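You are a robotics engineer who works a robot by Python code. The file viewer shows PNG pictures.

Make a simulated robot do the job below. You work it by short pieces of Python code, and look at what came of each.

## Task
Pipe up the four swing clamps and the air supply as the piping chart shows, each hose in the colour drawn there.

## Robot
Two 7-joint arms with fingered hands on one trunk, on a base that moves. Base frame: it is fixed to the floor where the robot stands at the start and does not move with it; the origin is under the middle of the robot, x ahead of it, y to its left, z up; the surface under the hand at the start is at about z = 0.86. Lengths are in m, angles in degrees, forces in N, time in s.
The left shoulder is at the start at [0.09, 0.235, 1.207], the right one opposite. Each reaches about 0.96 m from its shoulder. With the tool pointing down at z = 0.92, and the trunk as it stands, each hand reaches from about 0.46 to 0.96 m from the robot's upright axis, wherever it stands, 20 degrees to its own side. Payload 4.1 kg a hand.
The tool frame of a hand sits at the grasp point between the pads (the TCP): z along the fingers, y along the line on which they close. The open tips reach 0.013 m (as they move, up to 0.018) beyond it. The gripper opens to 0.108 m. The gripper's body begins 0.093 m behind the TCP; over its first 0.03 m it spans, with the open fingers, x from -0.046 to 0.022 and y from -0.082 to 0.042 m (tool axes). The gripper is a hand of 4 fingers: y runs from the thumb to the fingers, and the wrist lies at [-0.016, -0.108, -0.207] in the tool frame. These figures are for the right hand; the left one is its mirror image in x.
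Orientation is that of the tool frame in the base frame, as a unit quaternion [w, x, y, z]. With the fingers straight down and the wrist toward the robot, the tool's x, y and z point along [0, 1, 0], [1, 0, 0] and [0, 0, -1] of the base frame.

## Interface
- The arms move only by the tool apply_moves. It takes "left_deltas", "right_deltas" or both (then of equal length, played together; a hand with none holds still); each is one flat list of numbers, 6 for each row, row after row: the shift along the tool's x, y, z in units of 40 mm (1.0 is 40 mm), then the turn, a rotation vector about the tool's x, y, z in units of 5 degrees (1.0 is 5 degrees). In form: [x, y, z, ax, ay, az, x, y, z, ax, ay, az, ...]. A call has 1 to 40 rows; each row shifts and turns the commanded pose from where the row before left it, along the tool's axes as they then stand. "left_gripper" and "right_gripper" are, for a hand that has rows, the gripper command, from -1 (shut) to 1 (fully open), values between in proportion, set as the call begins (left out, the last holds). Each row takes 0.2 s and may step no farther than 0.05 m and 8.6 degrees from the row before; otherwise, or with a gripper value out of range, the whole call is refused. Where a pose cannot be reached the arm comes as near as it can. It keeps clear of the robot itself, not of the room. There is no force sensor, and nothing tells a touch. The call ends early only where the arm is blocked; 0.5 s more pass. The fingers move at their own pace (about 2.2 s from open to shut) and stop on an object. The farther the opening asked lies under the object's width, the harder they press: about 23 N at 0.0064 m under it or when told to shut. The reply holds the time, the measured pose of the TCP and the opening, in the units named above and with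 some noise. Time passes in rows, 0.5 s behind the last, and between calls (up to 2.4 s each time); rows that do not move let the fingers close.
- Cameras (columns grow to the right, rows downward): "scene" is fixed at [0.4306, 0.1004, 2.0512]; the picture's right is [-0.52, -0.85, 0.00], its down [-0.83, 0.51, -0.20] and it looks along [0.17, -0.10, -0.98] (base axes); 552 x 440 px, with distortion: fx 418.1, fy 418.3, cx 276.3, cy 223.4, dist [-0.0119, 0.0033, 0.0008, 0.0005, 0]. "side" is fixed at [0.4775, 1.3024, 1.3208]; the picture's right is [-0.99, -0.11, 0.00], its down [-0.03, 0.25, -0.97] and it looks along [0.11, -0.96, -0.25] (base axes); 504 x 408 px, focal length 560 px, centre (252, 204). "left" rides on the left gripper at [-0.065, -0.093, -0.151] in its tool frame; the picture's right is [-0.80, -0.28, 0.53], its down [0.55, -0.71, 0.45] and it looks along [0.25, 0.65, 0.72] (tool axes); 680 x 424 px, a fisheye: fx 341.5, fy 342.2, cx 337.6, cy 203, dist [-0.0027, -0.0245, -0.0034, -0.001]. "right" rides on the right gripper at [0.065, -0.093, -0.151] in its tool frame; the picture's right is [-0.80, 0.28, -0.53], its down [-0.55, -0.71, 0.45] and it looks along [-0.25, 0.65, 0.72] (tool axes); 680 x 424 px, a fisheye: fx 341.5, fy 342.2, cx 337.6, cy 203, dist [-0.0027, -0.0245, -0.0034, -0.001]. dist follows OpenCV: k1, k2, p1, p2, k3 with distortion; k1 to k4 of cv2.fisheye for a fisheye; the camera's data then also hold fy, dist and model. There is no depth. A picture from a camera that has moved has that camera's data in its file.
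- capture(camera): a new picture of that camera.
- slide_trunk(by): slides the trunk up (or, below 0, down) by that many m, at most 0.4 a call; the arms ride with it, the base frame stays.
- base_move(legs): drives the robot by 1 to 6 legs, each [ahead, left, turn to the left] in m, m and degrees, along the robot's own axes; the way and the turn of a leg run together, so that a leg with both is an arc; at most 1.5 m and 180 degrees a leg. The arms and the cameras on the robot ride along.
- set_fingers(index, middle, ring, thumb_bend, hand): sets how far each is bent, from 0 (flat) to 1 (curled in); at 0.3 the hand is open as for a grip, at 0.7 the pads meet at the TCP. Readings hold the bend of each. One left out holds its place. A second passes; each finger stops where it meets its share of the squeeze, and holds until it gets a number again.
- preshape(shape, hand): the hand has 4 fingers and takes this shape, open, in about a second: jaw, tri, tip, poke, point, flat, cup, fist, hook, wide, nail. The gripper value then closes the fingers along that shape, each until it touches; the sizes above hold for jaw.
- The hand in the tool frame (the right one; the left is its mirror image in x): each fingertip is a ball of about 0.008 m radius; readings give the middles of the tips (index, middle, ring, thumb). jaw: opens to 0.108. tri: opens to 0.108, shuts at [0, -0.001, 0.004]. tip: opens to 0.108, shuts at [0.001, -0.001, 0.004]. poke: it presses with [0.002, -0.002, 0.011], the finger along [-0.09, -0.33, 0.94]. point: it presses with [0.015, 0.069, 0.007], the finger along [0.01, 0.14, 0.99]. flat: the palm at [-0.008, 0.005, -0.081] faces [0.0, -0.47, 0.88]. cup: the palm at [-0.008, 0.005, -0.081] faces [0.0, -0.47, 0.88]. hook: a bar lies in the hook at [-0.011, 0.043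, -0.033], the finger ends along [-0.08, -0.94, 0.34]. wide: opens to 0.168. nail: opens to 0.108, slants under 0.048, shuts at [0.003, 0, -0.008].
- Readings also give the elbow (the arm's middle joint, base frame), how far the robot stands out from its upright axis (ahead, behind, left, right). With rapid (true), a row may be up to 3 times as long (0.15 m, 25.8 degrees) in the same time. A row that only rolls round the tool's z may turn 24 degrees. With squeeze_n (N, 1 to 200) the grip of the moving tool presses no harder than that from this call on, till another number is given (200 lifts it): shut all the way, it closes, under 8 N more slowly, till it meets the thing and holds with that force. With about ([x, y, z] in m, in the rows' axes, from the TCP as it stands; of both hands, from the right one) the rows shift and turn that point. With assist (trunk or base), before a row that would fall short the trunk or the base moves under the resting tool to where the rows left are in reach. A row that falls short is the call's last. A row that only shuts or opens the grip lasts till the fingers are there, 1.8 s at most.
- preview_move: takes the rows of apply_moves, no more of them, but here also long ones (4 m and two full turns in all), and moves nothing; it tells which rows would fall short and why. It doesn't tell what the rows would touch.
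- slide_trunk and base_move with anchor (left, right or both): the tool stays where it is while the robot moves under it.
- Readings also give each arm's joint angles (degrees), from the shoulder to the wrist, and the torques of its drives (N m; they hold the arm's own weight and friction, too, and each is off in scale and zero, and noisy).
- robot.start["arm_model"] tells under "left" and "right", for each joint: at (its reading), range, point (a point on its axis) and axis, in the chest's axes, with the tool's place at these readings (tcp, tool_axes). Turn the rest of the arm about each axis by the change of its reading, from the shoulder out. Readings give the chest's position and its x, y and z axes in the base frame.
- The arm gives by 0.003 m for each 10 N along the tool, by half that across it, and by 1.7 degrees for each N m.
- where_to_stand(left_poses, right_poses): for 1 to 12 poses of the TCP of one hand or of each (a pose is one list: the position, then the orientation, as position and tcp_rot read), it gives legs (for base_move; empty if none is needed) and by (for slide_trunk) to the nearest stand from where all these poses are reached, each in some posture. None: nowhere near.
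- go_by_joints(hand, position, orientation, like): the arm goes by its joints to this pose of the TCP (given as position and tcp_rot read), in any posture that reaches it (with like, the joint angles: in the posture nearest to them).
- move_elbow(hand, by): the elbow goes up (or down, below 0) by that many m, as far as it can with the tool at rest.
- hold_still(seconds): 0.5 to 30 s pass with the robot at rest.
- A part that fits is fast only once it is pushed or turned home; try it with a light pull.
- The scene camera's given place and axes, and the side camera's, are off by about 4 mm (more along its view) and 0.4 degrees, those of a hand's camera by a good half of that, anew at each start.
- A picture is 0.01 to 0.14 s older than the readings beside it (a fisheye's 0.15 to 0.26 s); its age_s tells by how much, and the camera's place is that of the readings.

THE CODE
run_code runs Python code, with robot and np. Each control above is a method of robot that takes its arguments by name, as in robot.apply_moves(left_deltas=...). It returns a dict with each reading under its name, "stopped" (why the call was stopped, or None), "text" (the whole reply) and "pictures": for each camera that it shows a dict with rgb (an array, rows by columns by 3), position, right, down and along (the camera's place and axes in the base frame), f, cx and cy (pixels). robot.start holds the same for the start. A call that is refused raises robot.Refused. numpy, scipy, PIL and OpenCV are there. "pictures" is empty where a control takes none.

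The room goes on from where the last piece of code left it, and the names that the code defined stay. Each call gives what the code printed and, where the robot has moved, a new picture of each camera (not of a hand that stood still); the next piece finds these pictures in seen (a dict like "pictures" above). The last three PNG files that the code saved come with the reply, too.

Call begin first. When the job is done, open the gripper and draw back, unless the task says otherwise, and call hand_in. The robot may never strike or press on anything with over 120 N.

Request:
begin()

```text
The code runs in /workdir/runs/start0.
t: 0.0
left_position: [0.5786, 0.2073, 1.1483]
left_tcp_rot: [-0.001, 0.707, 0.707, -0.001]
left_grip_width: 0.1074
left_shape: jaw
left_bend: [0.3, 0.3, 0.3, 0.3]
left_fingertips: [[-0.0095, 0.0615, 0.0042], [0.0099, 0.0621, 0.0038], [0.0283, 0.062, 0.0002], [0.007, -0.0613, 0.0012]]
left_joint angles: [70.1, 65.9, -41.8, 133.2, 68.5, -98.8, 75.6]
left_joint torques: [18.32, 7.07, 9.9, -2.23, -1.27, 0.3, 0.19]
left_elbow: [0.3514, 0.5157, 1.2231]
right_position: [0.6413, -0.2122, 1.2299]
right_tcp_rot: [-0.001, 0.707, 0.707, 0.0]
right_grip_width: 0.1075
right_shape: jaw
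right_bend: [0.3, 0.3, 0.3, 0.3]
right_fingertips: [[0.0092, 0.0609, 0.0042], [-0.0105, 0.0617, 0.0042], [-0.0281, 0.0618, 0.0], [-0.0067, -0.061, 0.0015]]
right_joint angles: [84.8, 62.9, -41.5, 93.0, -107.2, 96.6, -136.3]
right_joint torques: [21.21, 6.31, 8.22, -0.49, 0.23, -0.89, -0.03]
right_elbow: [0.3768, -0.4824, 1.2849]
trunk travel left (down, up): [-0.7, 0.24]
robot x, y, heading: [0.0016, -0.0017, -0.1]
stands out: [0.724, 0.289, 0.593, 0.564]
chest position: [0.0043, -0.0007, 1.1928]
chest axes: [[1.0, 0.0, -0.0043], [0.0, 1.0, 0.0], [0.0043, 0.0, 1.0]]
at 0 s; pictures: scene, right, left, side
```

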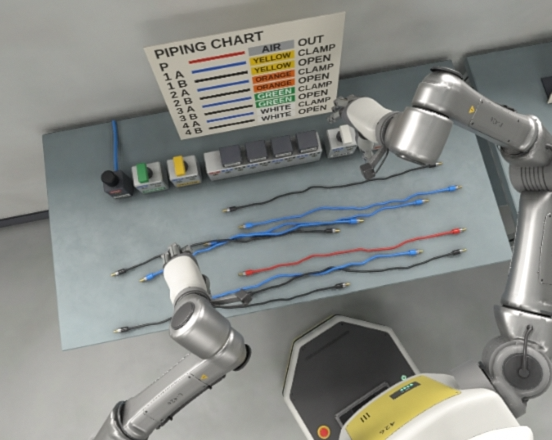

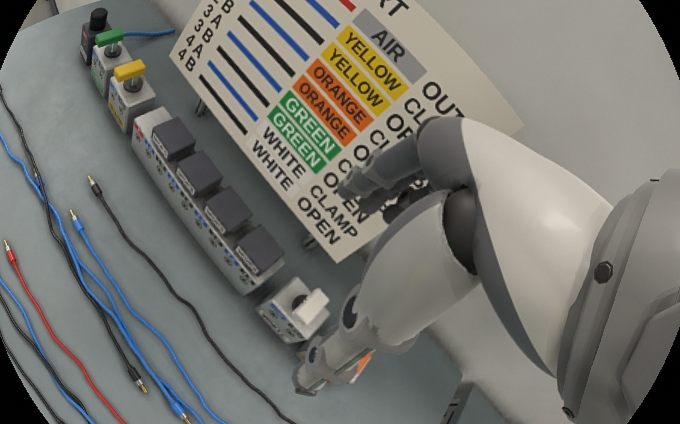

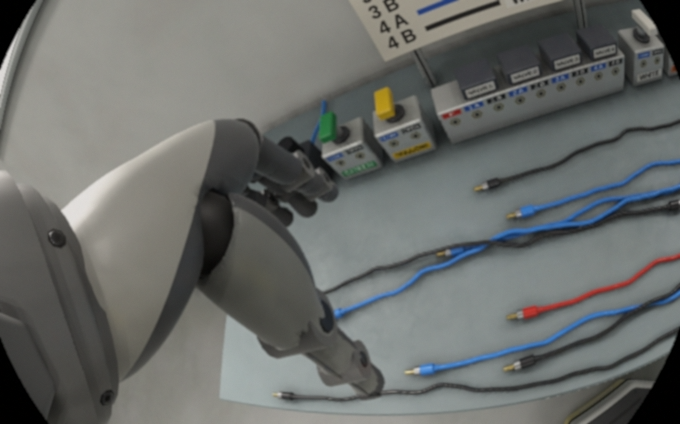

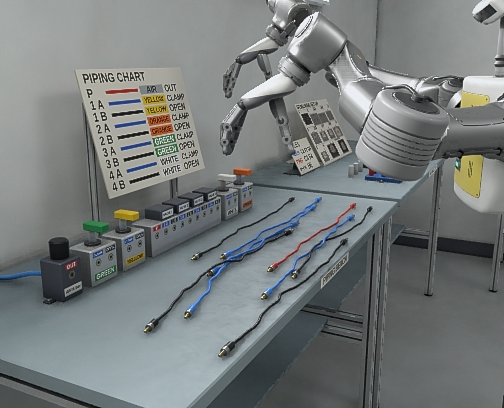

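```python
import numpy as np, cv2
from PIL import Image
print(robot.start.keys())
P=robot.start['pictures']
for k,v in P.items():
    print(k,{a:(b if a!='rgb' else b.shape) for a,b in v.items()})
def crop(img,box,s,name):
    im=Image.fromarray(img).crop(box); im=im.resize((int(im.width*s),int(im.height*s)),Image.LANCZOS); im.save(name)
crop(P['scene']['rgb'],(30,0,530,360),3,'a.png')
crop(P['side']['rgb'],(0,50,420,380),3.5,'b.png')
crop(P['left']['rgb'],(260,0,680,424),3,'c.png')
print(robot.start['arm_model'])
```

```text
dict_keys(['stopped', 'text', 't', 'left_position', 'left_tcp_rot', 'left_grip_width', 'left_shape', 'left_bend', 'left_fingertips', 'left_joint angles', 'left_joint torques', 'left_elbow', 'right_position', 'right_tcp_rot', 'right_grip_width', 'right_shape', 'right_bend', 'right_fingertips', 'right_joint angles', 'right_joint torques', 'right_elbow', 'trunk travel left (down, up)', 'robot x, y, heading', 'stands out', 'chest position', 'chest axes', 'pictures', 'arm_model'])
scene {'position': array([0.4306, 0.1004, 2.0512]), 'right': array([-0.5244, -0.8515,  0.    ]), 'down': array([-0.8345,  0.5139, -0.1988]), 'along': array([ 0.1693, -0.1042, -0.98  ]), 'f': 418.1, 'cx': 276.3, 'cy': 223.4, 'fy': 418.3, 'dist': array([-0.0119,  0.0033,  0.0008,  0.0005,  0.    ]), 'model': 'radial', 'age_s': 0.023, 'rgb': (440, 552, 3)}
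right {'position': array([ 0.549 , -0.1488,  1.3818]), 'right': array([ 0.2845, -0.7984,  0.5308]), 'down': array([-0.7063, -0.5489, -0.4471]), 'along': array([ 0.6483, -0.2477, -0.72  ]), 'f': 341.5, 'cx': 337.6, 'cy': 203.0, 'fy': 342.2, 'dist': array([-0.0027, -0.0245, -0.0034, -0.001 ]), 'model': 'fisheye', 'age_s': 0.212, 'rgb': (424, 680, 3)}
left {'position': array([0.4848, 0.1411, 1.3001]), 'right': array([-0.2836, -0.7976, -0.5324]), 'down': array([-0.7063,  0.5492, -0.4467]), 'along': array([ 0.6486,  0.2494, -0.719 ]), 'f': 341.5, 'cx': 337.6, 'cy': 203.0, 'fy': 342.2, 'dist': array([-0.0027, -0.0245, -0.0034, -0.001 ]), 'model': 'fisheye', 'age_s': 0.24, 'rgb': (424, 680, 3)}
side {'position': array([0.4775, 1.3024, 1.3208]), 'right': array([-0.9938, -0.111 ,  0.    ]), 'down': array([-0.0281,  0.2513, -0.9675]), 'along': array([ 0.1074, -0.9615, -0.2529]), 'f': 560.5, 'cx': 252.0, 'cy': 204.0, 'age_s': 0.02, 'rgb': (408, 504, 3)}
{'left': {'at': [70.13, 65.9, -41.77, 133.21, 68.47, -98.79, 75.63], 'range': [[-66.0, 170.0], [-23.0, 147.0], [-147.0, 147.0], [2.0, 144.0], [-164.0, 164.0], [-115.0, 115.0], [-172.0, 172.0]], 'point': [[0.0649, 0.1656, 0.0006], [0.0853, 0.235, 0.0144], [0.1566, 0.3251, 0.0156], [0.3457, 0.517, 0.0304], [0.3863, 0.4215, 0.0674], [0.4593, 0.2227, 0.1665], [0.4927, 0.2227, 0.1228]], 'axis': [[0.0013, -0.9553, -0.2955], [0.3361, -0.2779, 0.8999], [-0.6205, -0.7842, -0.0104], [0.3046, -0.2287, -0.9246], [-0.1019, 0.9574, -0.2703], [-0.7692, -0.2481, -0.5889], [-0.6079, -0.0002, 0.794]], 'slides': [False, False, False, False, False, False, False], 'tcp': [0.5691, 0.2066, -0.0396], 'tool_axes': [[0.0, 1.0, 0.0002], [1.0, 0.0, 0.0076], [0.0076, 0.0002, -1.0]]}, 'right': {'at': [84.82, 62.88, -41.54, 93.04, -107.2, 96.58, -136.3], 'range':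 [[-66.0, 170.0], [-23.0, 147.0], [-147.0, 147.0], [2.0, 144.0], [-164.0, 164.0], [-115.0, 115.0], [-172.0, 172.0]], 'point': [[0.0649, -0.1657, 0.0006], [0.0865, -0.2334, 0.0196], [0.1663, -0.3141, 0.0373], [0.3696, -0.4818, 0.0955], [0.4452, -0.4303, 0.157], [0.5217, -0.2291, 0.2481], [0.5552, -0.2291, 0.2045]], 'axis': [[-0.0013, -0.9553, 0.2955], [-0.0862, -0.2943, -0.9518], [0.695, -0.7023, 0.1542], [-0.4771, -0.29, 0.8296], [0.5004, 0.6864, 0.5277], [-0.5491, 0.7228, -0.4196], [0.6076, 0.0006, -0.7942]], 'slides': [False, False, False, False, False, False, False], 'tcp': [0.6315, -0.2128, 0.042], 'tool_axes': [[-0.0006, 1.0, 0.0003], [1.0, 0.0006, 0.0073], [0.0073, 0.0003, -1.0]]}}
at 0 s; pictures: a.png, b.png, c.png
```

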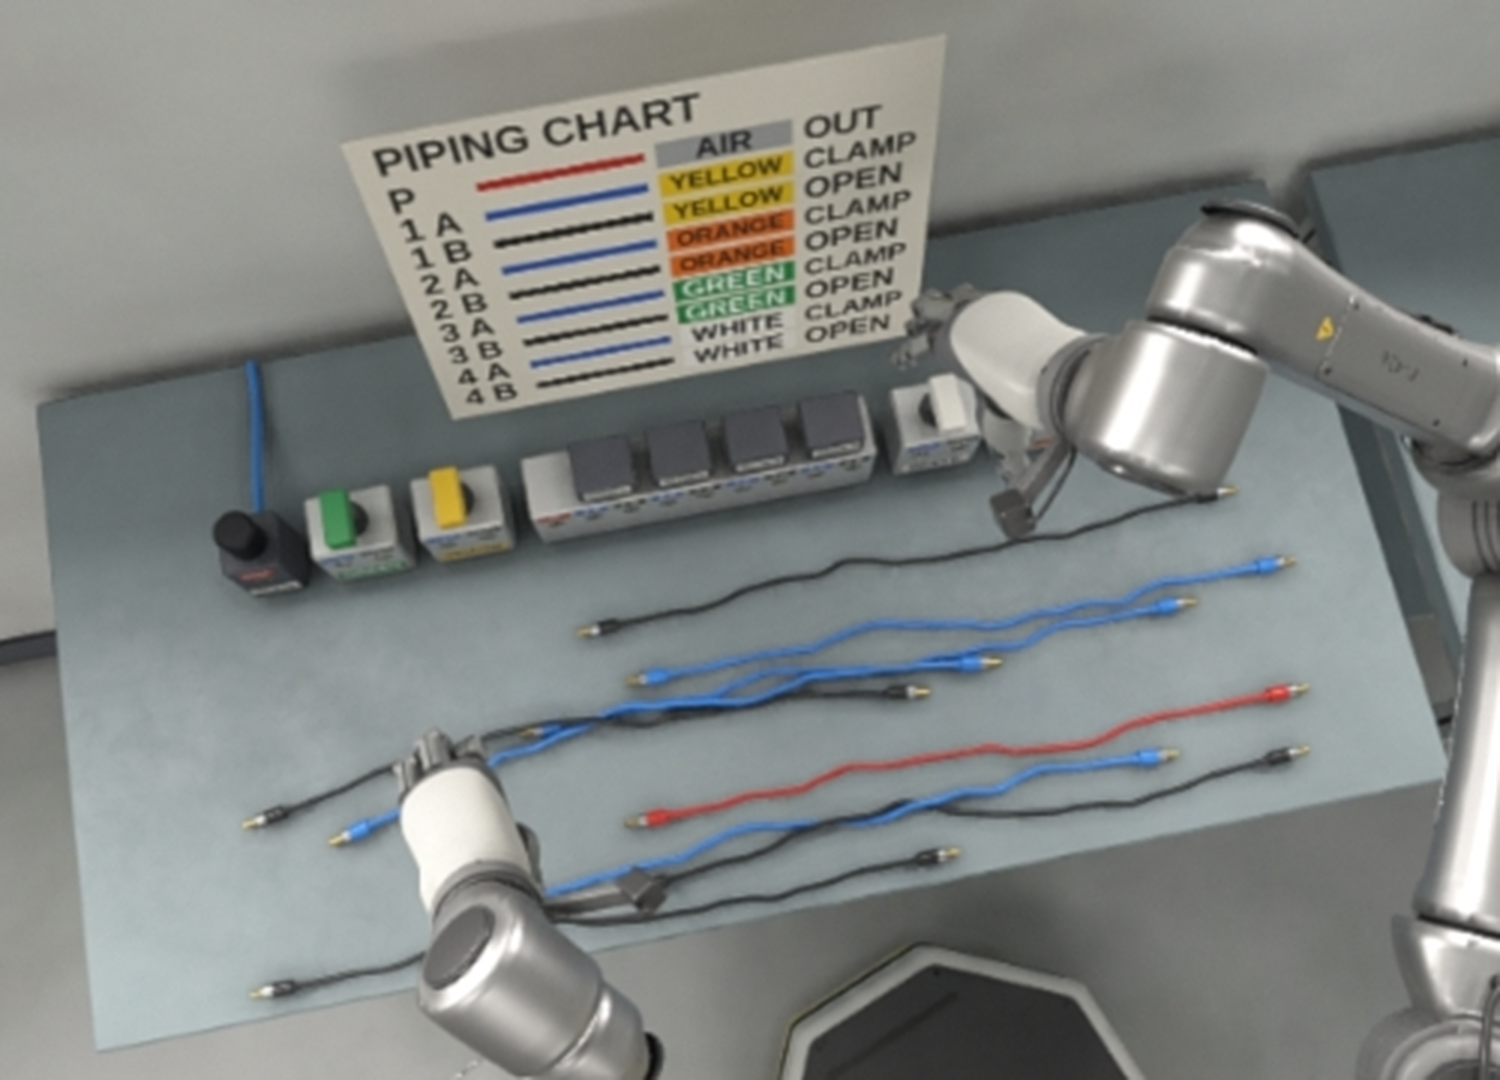

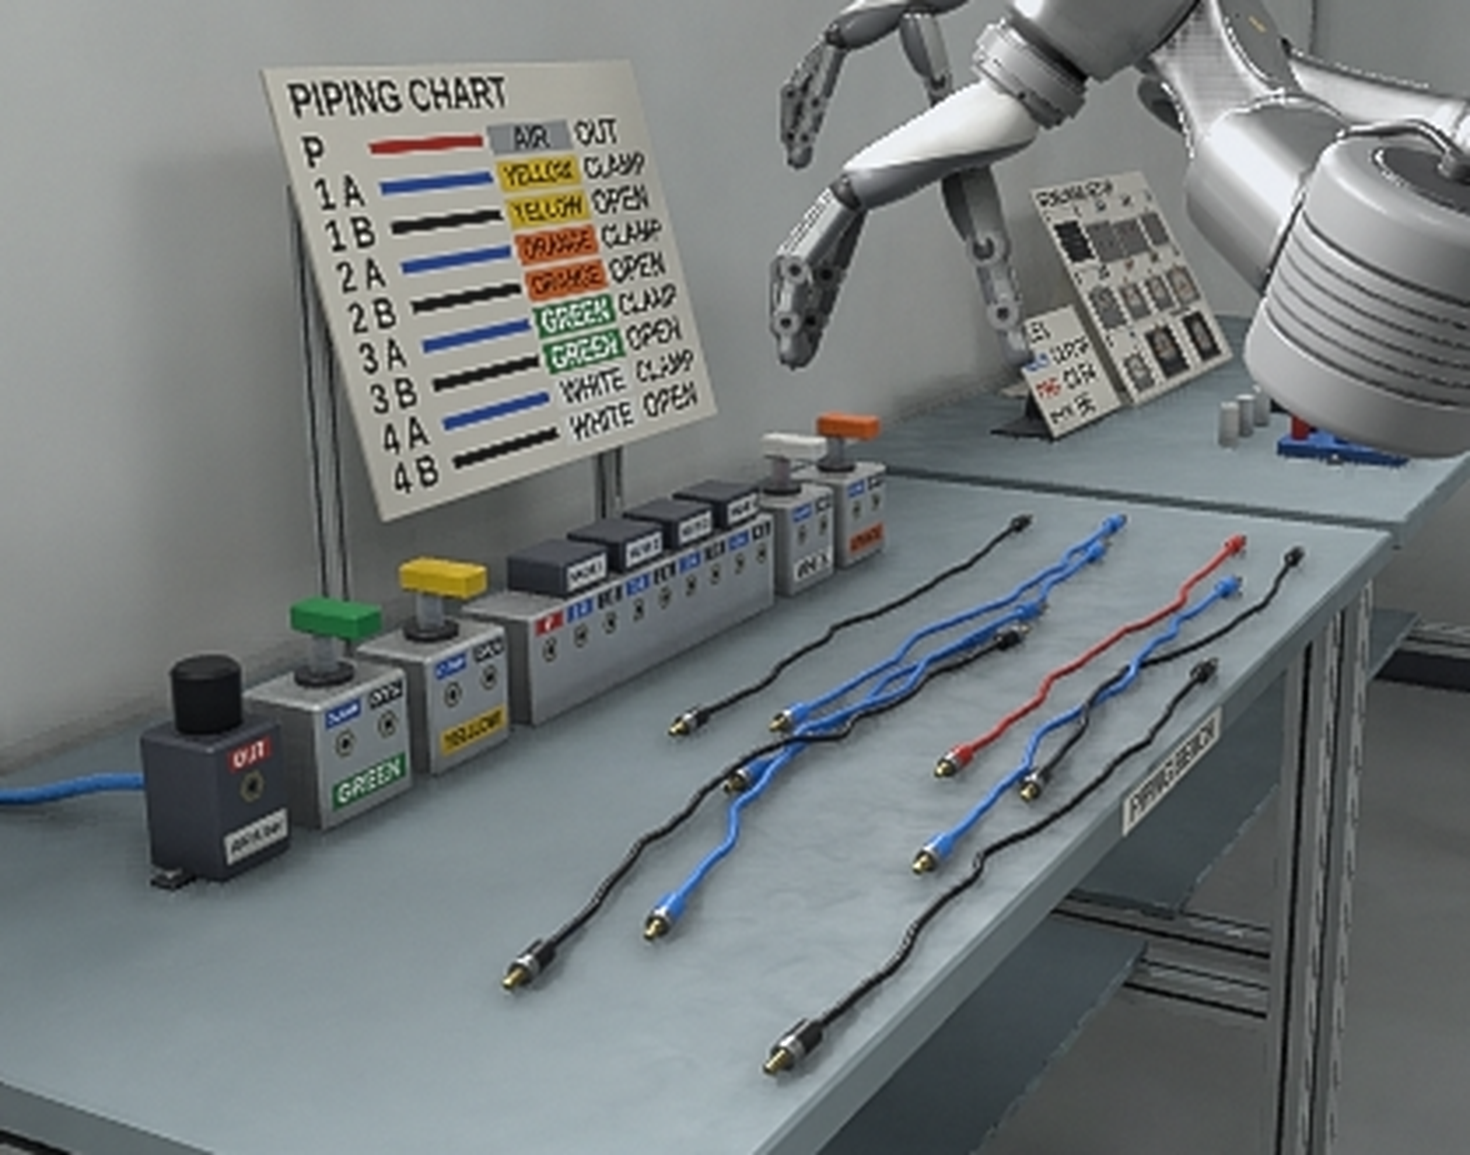

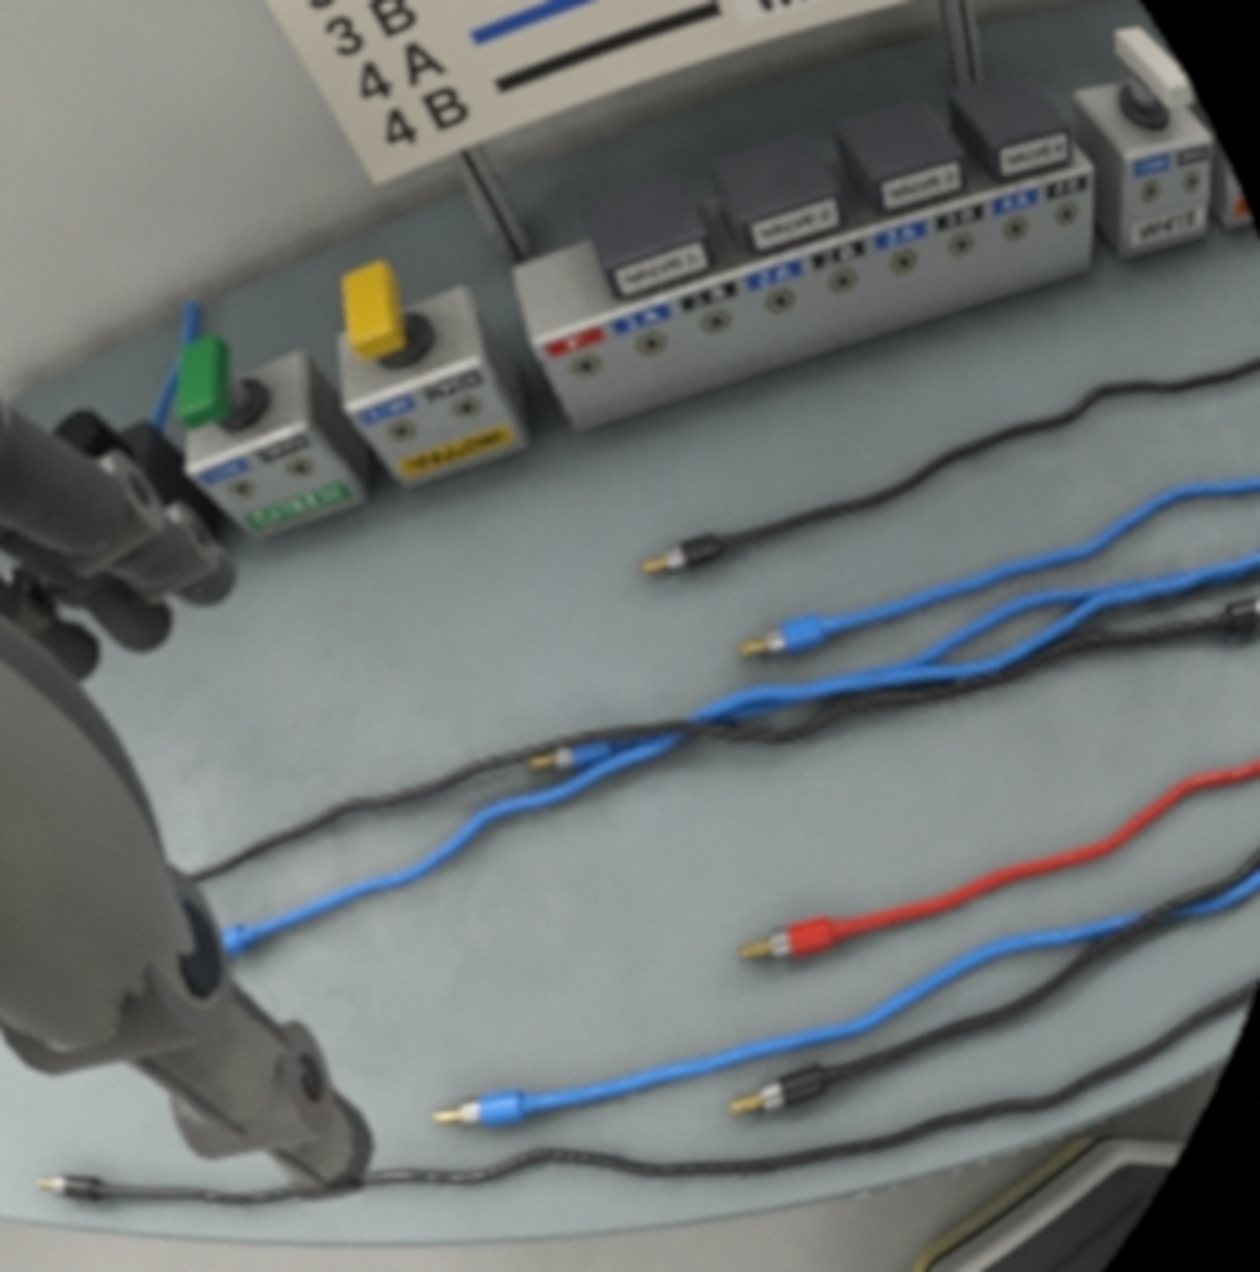

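```python
from scipy.spatial.transform import Rotation as Rot
np.set_printoptions(precision=4,suppress=True,linewidth=160)
def camR(c): return np.array([c['right'],c['down'],c['along']]).T
def camK(c): return np.array([[c['f'],0,c['cx']],[0,c.get('fy',c['f']),c['cy']],[0,0,1.]])
def rays(c,uv):
    uv=np.asarray(uv,float).reshape(-1,1,2); K=camK(c)
    m=c.get('model')
    if m=='fisheye':
        xy=(uv.reshape(-1,2)-[K[0,2],K[1,2]])/[K[0,0],K[1,1]]
        td=np.linalg.norm(xy,axis=1); th=td.copy(); k=c['dist']
        for _ in range(20):
            t2=th*th
            th=th-(th*(1+k[0]*t2+k[1]*t2**2+k[2]*t2**3+k[3]*t2**4)-td)/(1+3*k[0]*t2+5*k[1]*t2**2+7*k[2]*t2**3+9*k[3]*t2**4)
        d=np.c_[xy/np.maximum(td,1e-9)[:,None]*np.sin(th)[:,None],np.cos(th)]
    else:
        xy=cv2.undistortPoints(uv,K,np.asarray(c.get('dist',np.zeros(5)),float)).reshape(-1,2)
        d=np.c_[xy,np.ones(len(xy))]
    d=d@camR(c).T
    return d/np.linalg.norm(d,axis=1)[:,None]
def proj(c,X):
    X=np.asarray(X,float).reshape(-1,3); Y=(X-c['position'])@camR(c); K=camK(c)
    if c.get('model')=='fisheye':
        r=np.linalg.norm(Y[:,:2],axis=1); th=np.arctan2(r,Y[:,2]); k=c['dist']; t2=th*th
        td=th*(1+k[0]*t2+k[1]*t2**2+k[2]*t2**3+k[3]*t2**4)
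        xy=Y[:,:2]/np.maximum(r,1e-12)[:,None]*td[:,None]
        return xy*[K[0,0],K[1,1]]+[K[0,2],K[1,2]]
    uv,_=cv2.projectPoints(Y,np.zeros(3),np.zeros(3),K,np.asarray(c.get('dist',np.zeros(5)),float))
    return uv.reshape(-1,2)
def onz(c,uv,z):
    d=rays(c,uv); t=(z-c['position'][2])/d[:,2]
    return c['position']+d*t[:,None]
def tri(obs):
    A=np.zeros((3,3));b=np.zeros(3)
    for c,uv in obs:
        d=rays(c,uv)[0]; M=np.eye(3)-np.outer(d,d); A+=M; b+=M@c['position']
    X=np.linalg.solve(A,b)
    return X,[np.round(proj(c,X)[0]-uv,1) for c,uv in obs]
S=lambda x,y:((x+.5)/3+30-.5,(y+.5)/3-.5)
D=lambda x,y:((x+.5)/3.5-.5,(y+.5)/3.5+50-.5)
L=lambda x,y:((x+.5)/3+260-.5,(y+.5)/3-.5)
sc,sd,lf=P['scene'],P['side'],P['left']
print('tips')
for s,d,l in [((578,633),(672,735),(643,570)),((626,683),(773,725),(741,651)),((625,823),(938,773),(741,953)),((251,995),(768,1072),(40,1185))]:
    print(tri([(sc,S(*s)),(sd,D(*d)),(lf,L(*l))]))
print('ports')
for d,l in [((550,650),(586,366)),((581,636),(651,343)),((762,553),(1066,213)),((345,743),(242,488)),((388,724),(301,467)),((452,693),(401,431)),((489,677),(467,407)),((803,535),(1150,190))]:
    print(tri([(sd,D(*d)),(lf,L(*l))]))
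print('table',onz(sc,[S(38,405),S(97,1050),S(1443,778),S(1265,182)],0.86))
```

```text
tips
(array([0.7523, 0.0885, 0.8612]), [array([-0.2, -0.3]), array([1.3, 0.7]), array([-0.9, -1.4])])
(array([0.6847, 0.0739, 0.8655]), [array([-0.3, -0.5]), array([1.9, 0.7]), array([-1.3, -1.9])])
(array([0.5683, 0.1434, 0.8642]), [array([-0.2,  0.1]), array([1.7, 0.4]), array([-1.1, -2.7])])
(array([0.6138, 0.5179, 0.8648]), [array([-0.7,  0.1]), array([2.2, 0.3]), array([ 0.2, -1.7])])
ports
(array([0.8454, 0.0513, 0.9052]), [array([0.9, 0.8]), array([-1. , -1.5])])
(array([0.8329, 0.0168, 0.9051]), [array([0.8, 0.7]), array([-1. , -1.4])])
(array([ 0.7449, -0.2236,  0.9041]), [array([0.9, 0.6]), array([-1.1, -1.7])])
(array([0.9165, 0.2456, 0.9072]), [array([0.7, 0.8]), array([-0.7, -1. ])])
(array([0.9031, 0.2094, 0.9065]), [array([0.8, 0.8]), array([-0.8, -1.1])])
(array([0.8815, 0.1514, 0.907 ]), [array([1. , 0.9]), array([-1.1, -1.5])])
(array([0.8687, 0.1148, 0.9061]), [array([0.9, 0.9]), array([-1. , -1.4])])
(array([ 0.7211, -0.2879,  0.9037]), [array([0.8, 0.5]), array([-0.9, -1.4])])
table [[ 1.2467  0.4372  0.86  ]
 [ 0.6443  0.6611  0.86  ]
 [ 0.1959 -0.5436  0.86  ]
 [ 0.7947 -0.7752  0.86  ]]
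at 0 s; pictures: none, as the robot has not moved
```

```python
import time,datetime
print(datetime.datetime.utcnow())
r=robot.preshape(shape='tip',hand='left'); print(r['text'])
r=robot.preshape(shape='tri',hand='right'); print(r['right_fingertips'],r['right_bend'])
r=robot.apply_moves(left_deltas=[0]*6,right_deltas=[0]*6,left_gripper=-0.75,right_gripper=-0.75)
print(r['text'])
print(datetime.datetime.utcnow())
crop(r['pictures']['side']['rgb'],(180,0,380,200),5,'a.png')
```

```text
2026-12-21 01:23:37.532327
t: 0.9
left_position: [0.5785, 0.207, 1.1485]
left_tcp_rot: [-0.001, 0.707, 0.707, -0.001]
left_grip_width: 0.1038
left_shape: tip
left_bend: [0.31, 0.9, 0.93, 0.31]
left_fingertips: [[-0.0018, 0.0592, 0.0041], [0.0101, -0.0042, -0.046], [0.0275, -0.0089, -0.0573], [0.007, -0.0613, 0.0012]]
left_joint angles: [70.2, 65.8, -41.8, 133.2, 68.5, -98.9, 75.7]
left_joint torques: [18.71, 7.36, 9.63, -2.62, -1.29, 0.44, 0.16]
left_elbow: [0.3514, 0.5157, 1.2231]
right_position: [0.6412, -0.2125, 1.2301]
right_tcp_rot: [-0.001, 0.707, 0.707, 0.0]
right_grip_width: 0.1075
right_shape: jaw
right_bend: [0.3, 0.3, 0.3, 0.3]
right_fingertips: [[0.0092, 0.0609, 0.0042], [-0.0105, 0.0617, 0.0042], [-0.0281, 0.0618, 0.0], [-0.0067, -0.061, 0.0015]]
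right_joint angles: [84.8, 62.9, -41.5, 93.0, -107.2, 96.6, -136.4]
right_joint torques: [21.03, 6.2, 8.37, -0.66, 0.21, -0.9, -0.01]
right_elbow: [0.3768, -0.4824, 1.2849]
trunk travel left (down, up): [-0.7, 0.24]
robot x, y, heading: [0.0016, -0.0017, -0.1]
stands out: [0.724, 0.289, 0.593, 0.564]
chest position: [0.0042, -0.0007, 1.1928]
chest axes: [[1.0, 0.0, -0.0042], [0.0, 1.0, 0.0], [0.0042, 0.0, 1.0]]
[[0.0095, 0.0609, 0.0043], [-0.0105, 0.0617, 0.0042], [-0.0283, -0.0073, -0.0578], [-0.0067, -0.061, 0.0015]] [0.3, 0.3, 0.94, 0.31]
t: 5.2
left_position: [0.577, 0.2061, 1.1507]
left_tcp_rot: [-0.001, 0.707, 0.707, -0.001]
left_grip_width: 0.0137
left_shape: tip
left_bend: [0.65, 0.93, 0.95, 0.65]
left_fingertips: [[-0.0012, 0.0137, 0.0042], [0.0092, -0.0035, -0.0498], [0.0271, -0.0073, -0.061], [0.0005, -0.0148, 0.0035]]
left_joint angles: [70.3, 66.0, -41.6, 133.3, 68.8, -98.9, 75.7]
left_joint torques: [18.92, 6.76, 9.76, -2.94, -1.27, 0.35, 0.21]
left_elbow: [0.351, 0.5141, 1.2233]
right_position: [0.6412, -0.2114, 1.2311]
right_tcp_rot: [-0.001, 0.707, 0.707, 0.0]
right_grip_width: 0.014
right_shape: tri
right_bend: [0.65, 0.65, 0.95, 0.65]
right_fingertips: [[0.0089, 0.0144, 0.0048], [-0.0104, 0.0149, 0.0045], [-0.0271, -0.0069, -0.0592], [0.0008, -0.0147, 0.0025]]
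right_joint angles: [84.9, 62.9, -41.5, 93.1, -107.1, 96.8, -136.2]
right_joint torques: [21.35, 6.47, 8.56, -1.08, 0.2, -0.79, -0.06]
right_elbow: [0.3764, -0.4802, 1.2909]
left joints allow a turn about the tool's z of: [230.0, -140.0]
right joints allow a turn about the tool's z of: [130.0, -30.0]
trunk travel left (down, up): [-0.7, 0.24]
robot x, y, heading: [0.0016, -0.0017, -0.1]
stands out: [0.698, 0.289, 0.593, 0.564]
chest position: [0.0042, -0.0007, 1.1928]
chest axes: [[1.0, 0.0, -0.0041], [0.0, 1.0, 0.0], [0.0041, 0.0, 1.0]]
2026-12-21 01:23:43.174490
Traceback (most recent call last):
  File "code3", line 9, in <module>
    crop(r['pictures']['side']['rgb'],(180,0,380,200),5,'a.png')
         ~~~~~~~~~~~~~^^^^^^^^
KeyError: 'side'
at 5 s; pictures: scene, right, left, side
```

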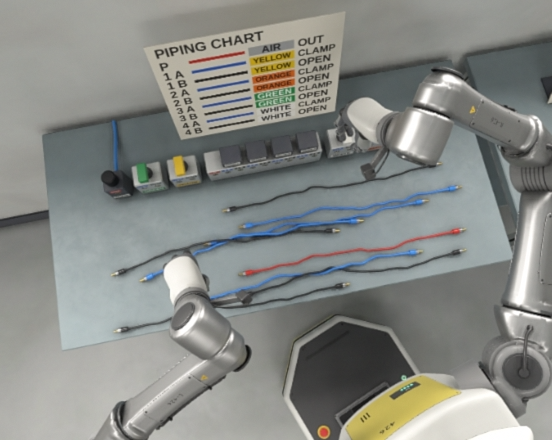

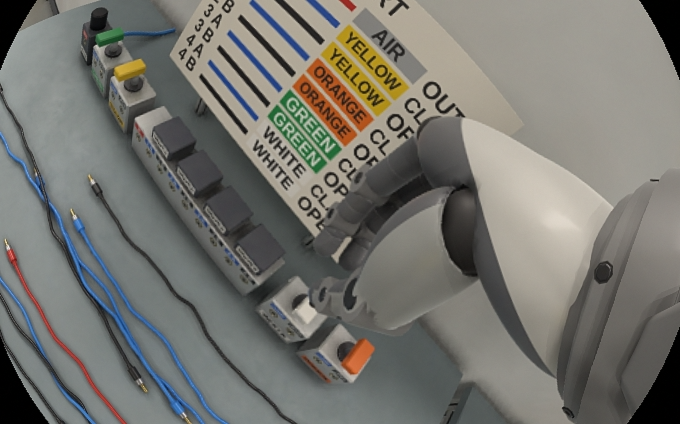

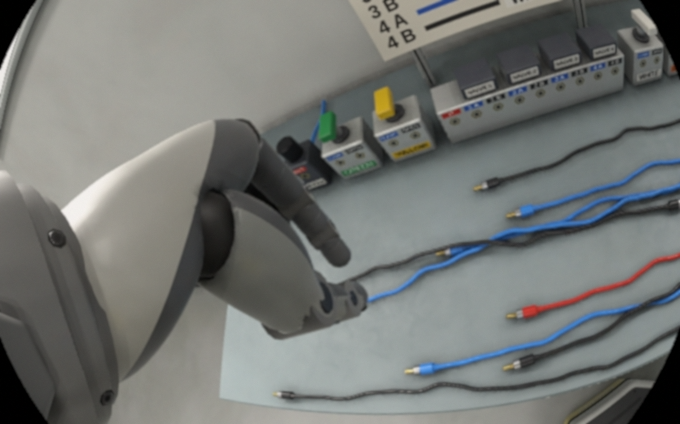

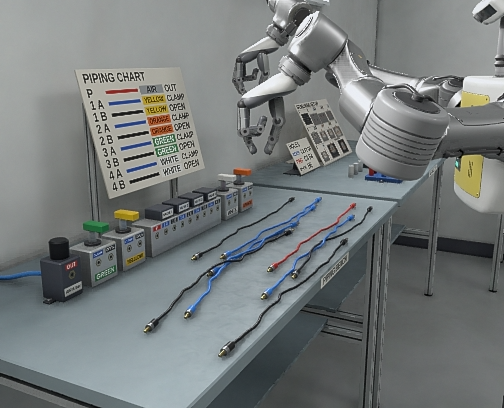

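```python
print(r['pictures'].keys())
AM=robot.start['arm_model']
ST={'r':r}
def q2R(q): return Rot.from_quat([q[1],q[2],q[3],q[0]]).as_matrix()
def R2q(R):
    q=Rot.from_matrix(R).as_quat(); return [q[3],q[0],q[1],q[2]]
def fk_chest(hand,q,pts=False):
    m=AM[hand]; R=np.eye(3); t=np.zeros(3); Ps=[];As=[]
    for i in range(7):
        a=np.array(m['axis'][i]);a=a/np.linalg.norm(a);p=np.array(m['point'][i])
        Ps.append(R@p+t);As.append(R@a)
        Ri=Rot.from_rotvec(a*np.radians(q[i]-m['at'][i])).as_matrix()
        t=t+R@(p-Ri@p); R=R@Ri
    T=R@np.array(m['tcp'])+t; TR=R@np.array(m['tool_axes']).T
    return (T,TR,np.array(Ps),np.array(As)) if pts else (T,TR)
def chest(r=None):
    r=r or ST['r']; return np.array(r['chest position']),np.array(r['chest axes']).T
def fk(hand,q,r=None):
    c,C=chest(r); T,R=fk_chest(hand,q); return c+C@T,C@R
for h in('left','right'):
    print(fk(h,r[h+'_joint angles']),r[h+'_position'])
r=robot.base_move(legs=[[0,0,-20.3]]); ST['r']=r
print(r['text'])
```

```text
dict_keys([])
(array([0.5721, 0.2059, 1.1527]), array([[ 0.0002,  1.    ,  0.0035],
       [ 1.    , -0.0002, -0.0004],
       [-0.0004,  0.0035, -1.    ]])) [0.577, 0.2061, 1.1507]
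(array([ 0.6348, -0.2135,  1.2329]), array([[ 0.0004,  1.    ,  0.0015],
       [ 1.    , -0.0004,  0.0001],
       [ 0.0001,  0.0015, -1.    ]])) [0.6412, -0.2114, 1.2311]
t: 6.8
left_position: [0.6135, -0.0068, 1.1499]
left_tcp_rot: [-0.001, 0.821, 0.571, 0.0]
left_grip_width: 0.0137
left_shape: tip
left_bend: [0.65, 0.93, 0.95, 0.65]
left_fingertips: [[-0.0012, 0.0137, 0.0042], [0.0092, -0.0035, -0.0498], [0.0271, -0.0073, -0.061], [0.0005, -0.0148, 0.0035]]
left_joint angles: [70.2, 66.0, -41.7, 133.4, 68.7, -98.9, 75.7]
left_joint torques: [18.64, 7.12, 10.49, -2.29, -1.26, 0.48, 0.24]
left_elbow: [0.5112, 0.3648, 1.2241]
right_position: [0.5269, -0.4212, 1.2307]
right_tcp_rot: [-0.001, 0.82, 0.572, -0.001]
right_grip_width: 0.014
right_shape: tri
right_bend: [0.65, 0.65, 0.95, 0.65]
right_fingertips: [[0.0089, 0.0144, 0.0048], [-0.0104, 0.0149, 0.0045], [-0.0271, -0.0069, -0.0592], [0.0008, -0.0147, 0.0025]]
right_joint angles: [84.9, 62.9, -41.5, 93.1, -107.0, 96.7, -136.2]
right_joint torques: [21.32, 6.16, 8.08, -0.45, 0.13, -0.79, -0.08]
right_elbow: [0.1834, -0.5802, 1.2866]
trunk travel left (down, up): [-0.7, 0.24]
robot x, y, heading: [0.0012, -0.0004, -20.2]
stands out: [0.699, 0.289, 0.594, 0.563]
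chest position: [0.0052, -0.0014, 1.1938]
chest axes: [[0.9375, -0.3479, -0.0043], [0.3479, 0.9375, -0.0008], [0.0043, -0.0008, 1.0]]
at 7 s; pictures: scene, right, left, side
```

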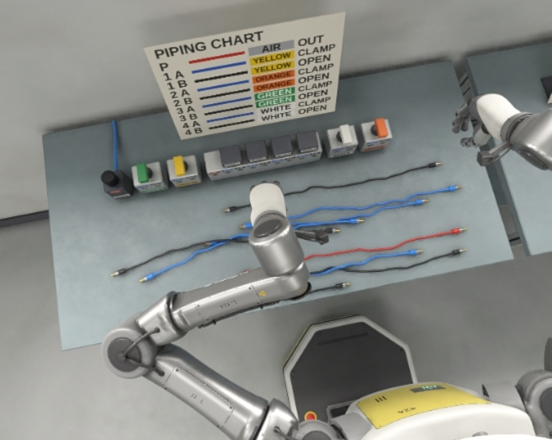

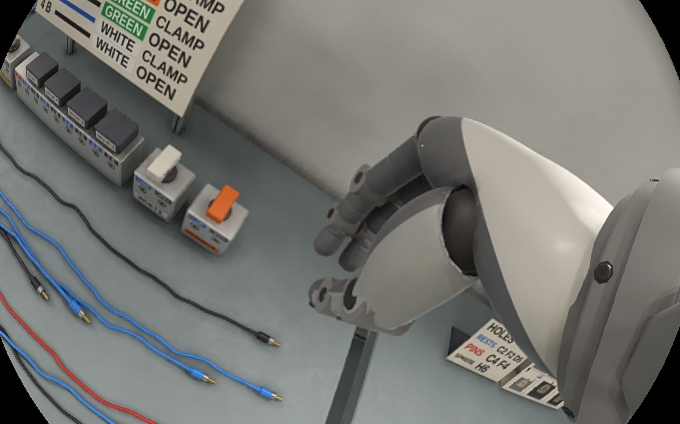

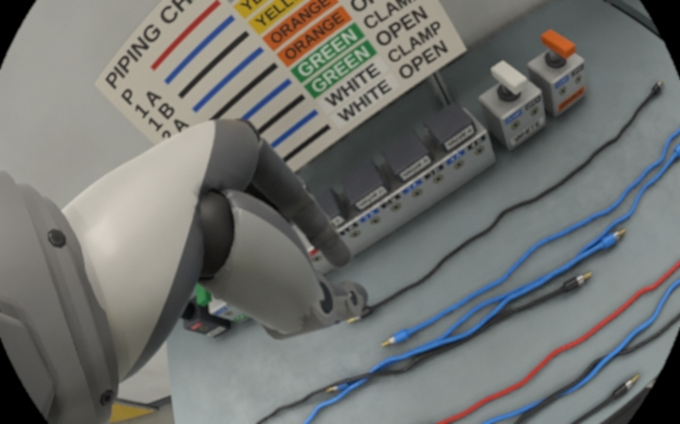

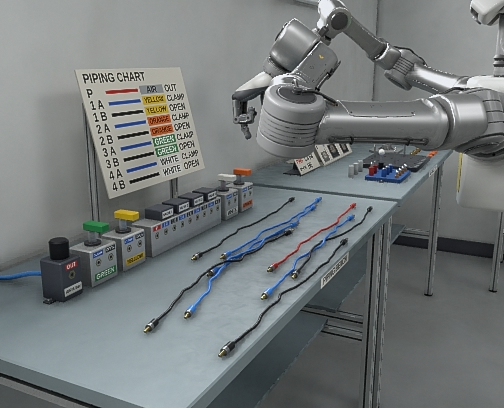

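```python
TH=np.radians(-20.3)
TB=np.array([[np.cos(TH),-np.sin(TH),0],[np.sin(TH),np.cos(TH),0],[0,0,1]])  # table->base
toB=lambda p: np.asarray(p,float)@TB.T
toT=lambda p: np.asarray(p,float)@TB
R0=np.array([[0,1,0],[1,0,0],[0,0,-1.]]).T
def Rz(a): return Rot.from_euler('z',a,degrees=True).as_matrix()
def Ry(a): return Rot.from_euler('y',a,degrees=True).as_matrix()
def Rx(a): return Rot.from_euler('x',a,degrees=True).as_matrix()
def upd(r):
    ST['r']=r
    if r.get('stopped'): print('STOPPED:',r['stopped'])
    return r
def pose(h,r=None):
    r=r or ST['r']; return toT(r[h+'_position']),TB.T@q2R(r[h+'_tcp_rot'])
def rows_for(p0,R0_,way,step=0.03,ang=6.0):
    rows=[];p,R=np.array(p0),np.array(R0_)
    for (p1,R1) in way:
        p1=np.asarray(p1,float); rv=Rot.from_matrix(R.T@R1).as_rotvec()
        n=int(max(1,np.ceil(np.linalg.norm(p1-p)/step),np.ceil(np.degrees(np.linalg.norm(rv))/ang)))
        dR=Rot.from_rotvec(rv/n).as_matrix(); dp=(p1-p)/n
        for i in range(n):
            rows.append(list(R.T@dp/0.04)+list(np.degrees(rv/n)/5)); R=R@dR
        p=p1;R=R1
    return rows
CMD={}
def sync(h): CMD[h]=pose(h)
def err(h):
    p,R=pose(h); return (p-CMD[h][0])*1000, np.degrees(Rot.from_matrix(R@CMD[h][1].T).as_rotvec())
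def go(h,way,step=0.03,ang=6.0,grip=None,quiet=False,**kw):
    rows=rows_for(*CMD[h],way,step,ang)
    for i in range(0,len(rows),40):
        a={h+'_deltas':[float(x) for x in np.ravel(rows[i:i+40])]}
        if grip is not None: a[h+'_gripper']=grip
        r=upd(robot.apply_moves(**a,**kw))
        if r['stopped']: sync(h); print(r['text']); return r
    CMD[h]=(np.array(way[-1][0],float),way[-1][1])
    if not quiet: e=err(h); print(h,'at',pose(h)[0],'err mm',np.round(e[0],1),'deg',np.round(e[1],1),'w',r[h+'_grip_width'],'q',r[h+'_joint angles'])
    return r
def prev(h,way):
    rows=rows_for(*CMD[h],way,0.15,25)
    return robot.preview_move(**{h+'_deltas':[float(x) for x in np.ravel(rows)]})['text']
def cap(n):
    r=robot.capture(camera=n); c=dict(r['pictures'][n])
    for k in('position','right','down','along'): c[k]=toT(c[k])
    c['r']={k:v for k,v in r.items() if k!='pictures'}; c['name']=n
    return c
c=cap('left'); print(c['r'])
sync('left');sync('right')
print(pose('left'),pose('right'))
print(prev('left',[([0.62,0.36,1.0],R0)]))
```

```text
{'stopped': None, 'text': 'taken', 'taken': ''}
(array([0.5778, 0.2065, 1.1499]), array([[ 0.0011,  1.    , -0.0016],
       [ 1.    , -0.0011,  0.0011],
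       [ 0.0011, -0.0016, -1.    ]])) (array([ 0.6403, -0.2122,  1.2307]), array([[-0.0017,  1.    , -0.0028],
       [ 1.    ,  0.0017, -0.0005],
       [-0.0005, -0.0028, -1.    ]]))
every row is in reach
left fingertips at the last pose, as now bent (base frame): [[0.719, 0.116, 0.995], [0.706, 0.132, 1.049], [0.709, 0.15, 1.059], [0.692, 0.127, 0.996]]
at 7 s; pictures: scene, side
```

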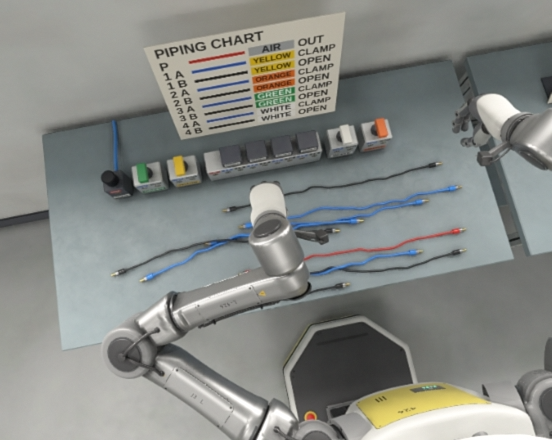

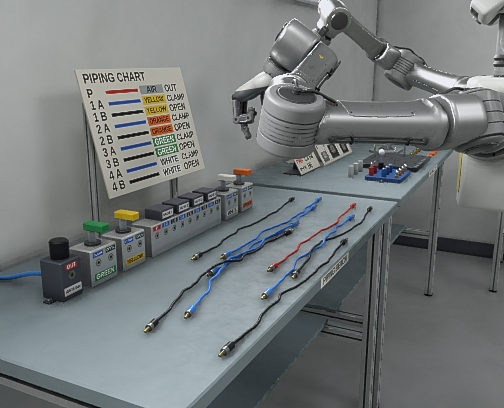

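```python
go('left',[([0.66,0.43,1.10],R0),([0.66,0.43,0.96],R0)])
go('right',[([0.64,-0.16,1.10],R0),([0.66,-0.16,0.96],R0)])
for i in range(3):
    r=upd(robot.hold_still(seconds=0.5)); print(err('left'),err('right'))
cl=cap('left');cr=cap('right')
crop(cl['rgb'],(300,0,680,424),3,'a.png');crop(cr['rgb'],(0,0,380,424),3,'b.png')
```

```text
left at [0.6604 0.4306 0.9585] err mm [ 0.4  0.6 -1.5] deg [ 0.1  0.1 -0.1] w 0.0137 q [39.1, 76.9, -40.6, 110.7, 56.6, -61.7, 46.3]
right at [ 0.6609 -0.1606  0.9608] err mm [ 0.9 -0.6  0.8] deg [-0.   0.2  0.1] w 0.0141 q [65.1, 53.9, -52.9, 100.9, -127.8, 79.0, -122.6]
(array([ 0.4638,  0.7956, -1.5   ]), array([ 0.0655,  0.094 , -0.0633])) (array([ 0.7702, -0.6323,  0.8   ]), array([-0.0286,  0.1596,  0.0962]))
(array([ 0.4638,  0.7956, -1.5   ]), array([ 0.0655,  0.094 , -0.0633])) (array([ 0.7702, -0.6323,  0.8   ]), array([-0.0286,  0.1596,  0.0962]))
(array([ 0.4638,  0.7956, -1.5   ]), array([ 0.0655,  0.094 , -0.0633])) (array([ 0.7355, -0.5385,  0.8   ]), array([-0.0286,  0.1596,  0.0962]))
at 15 s; pictures: scene, right, left, side, a.png, b.png
```

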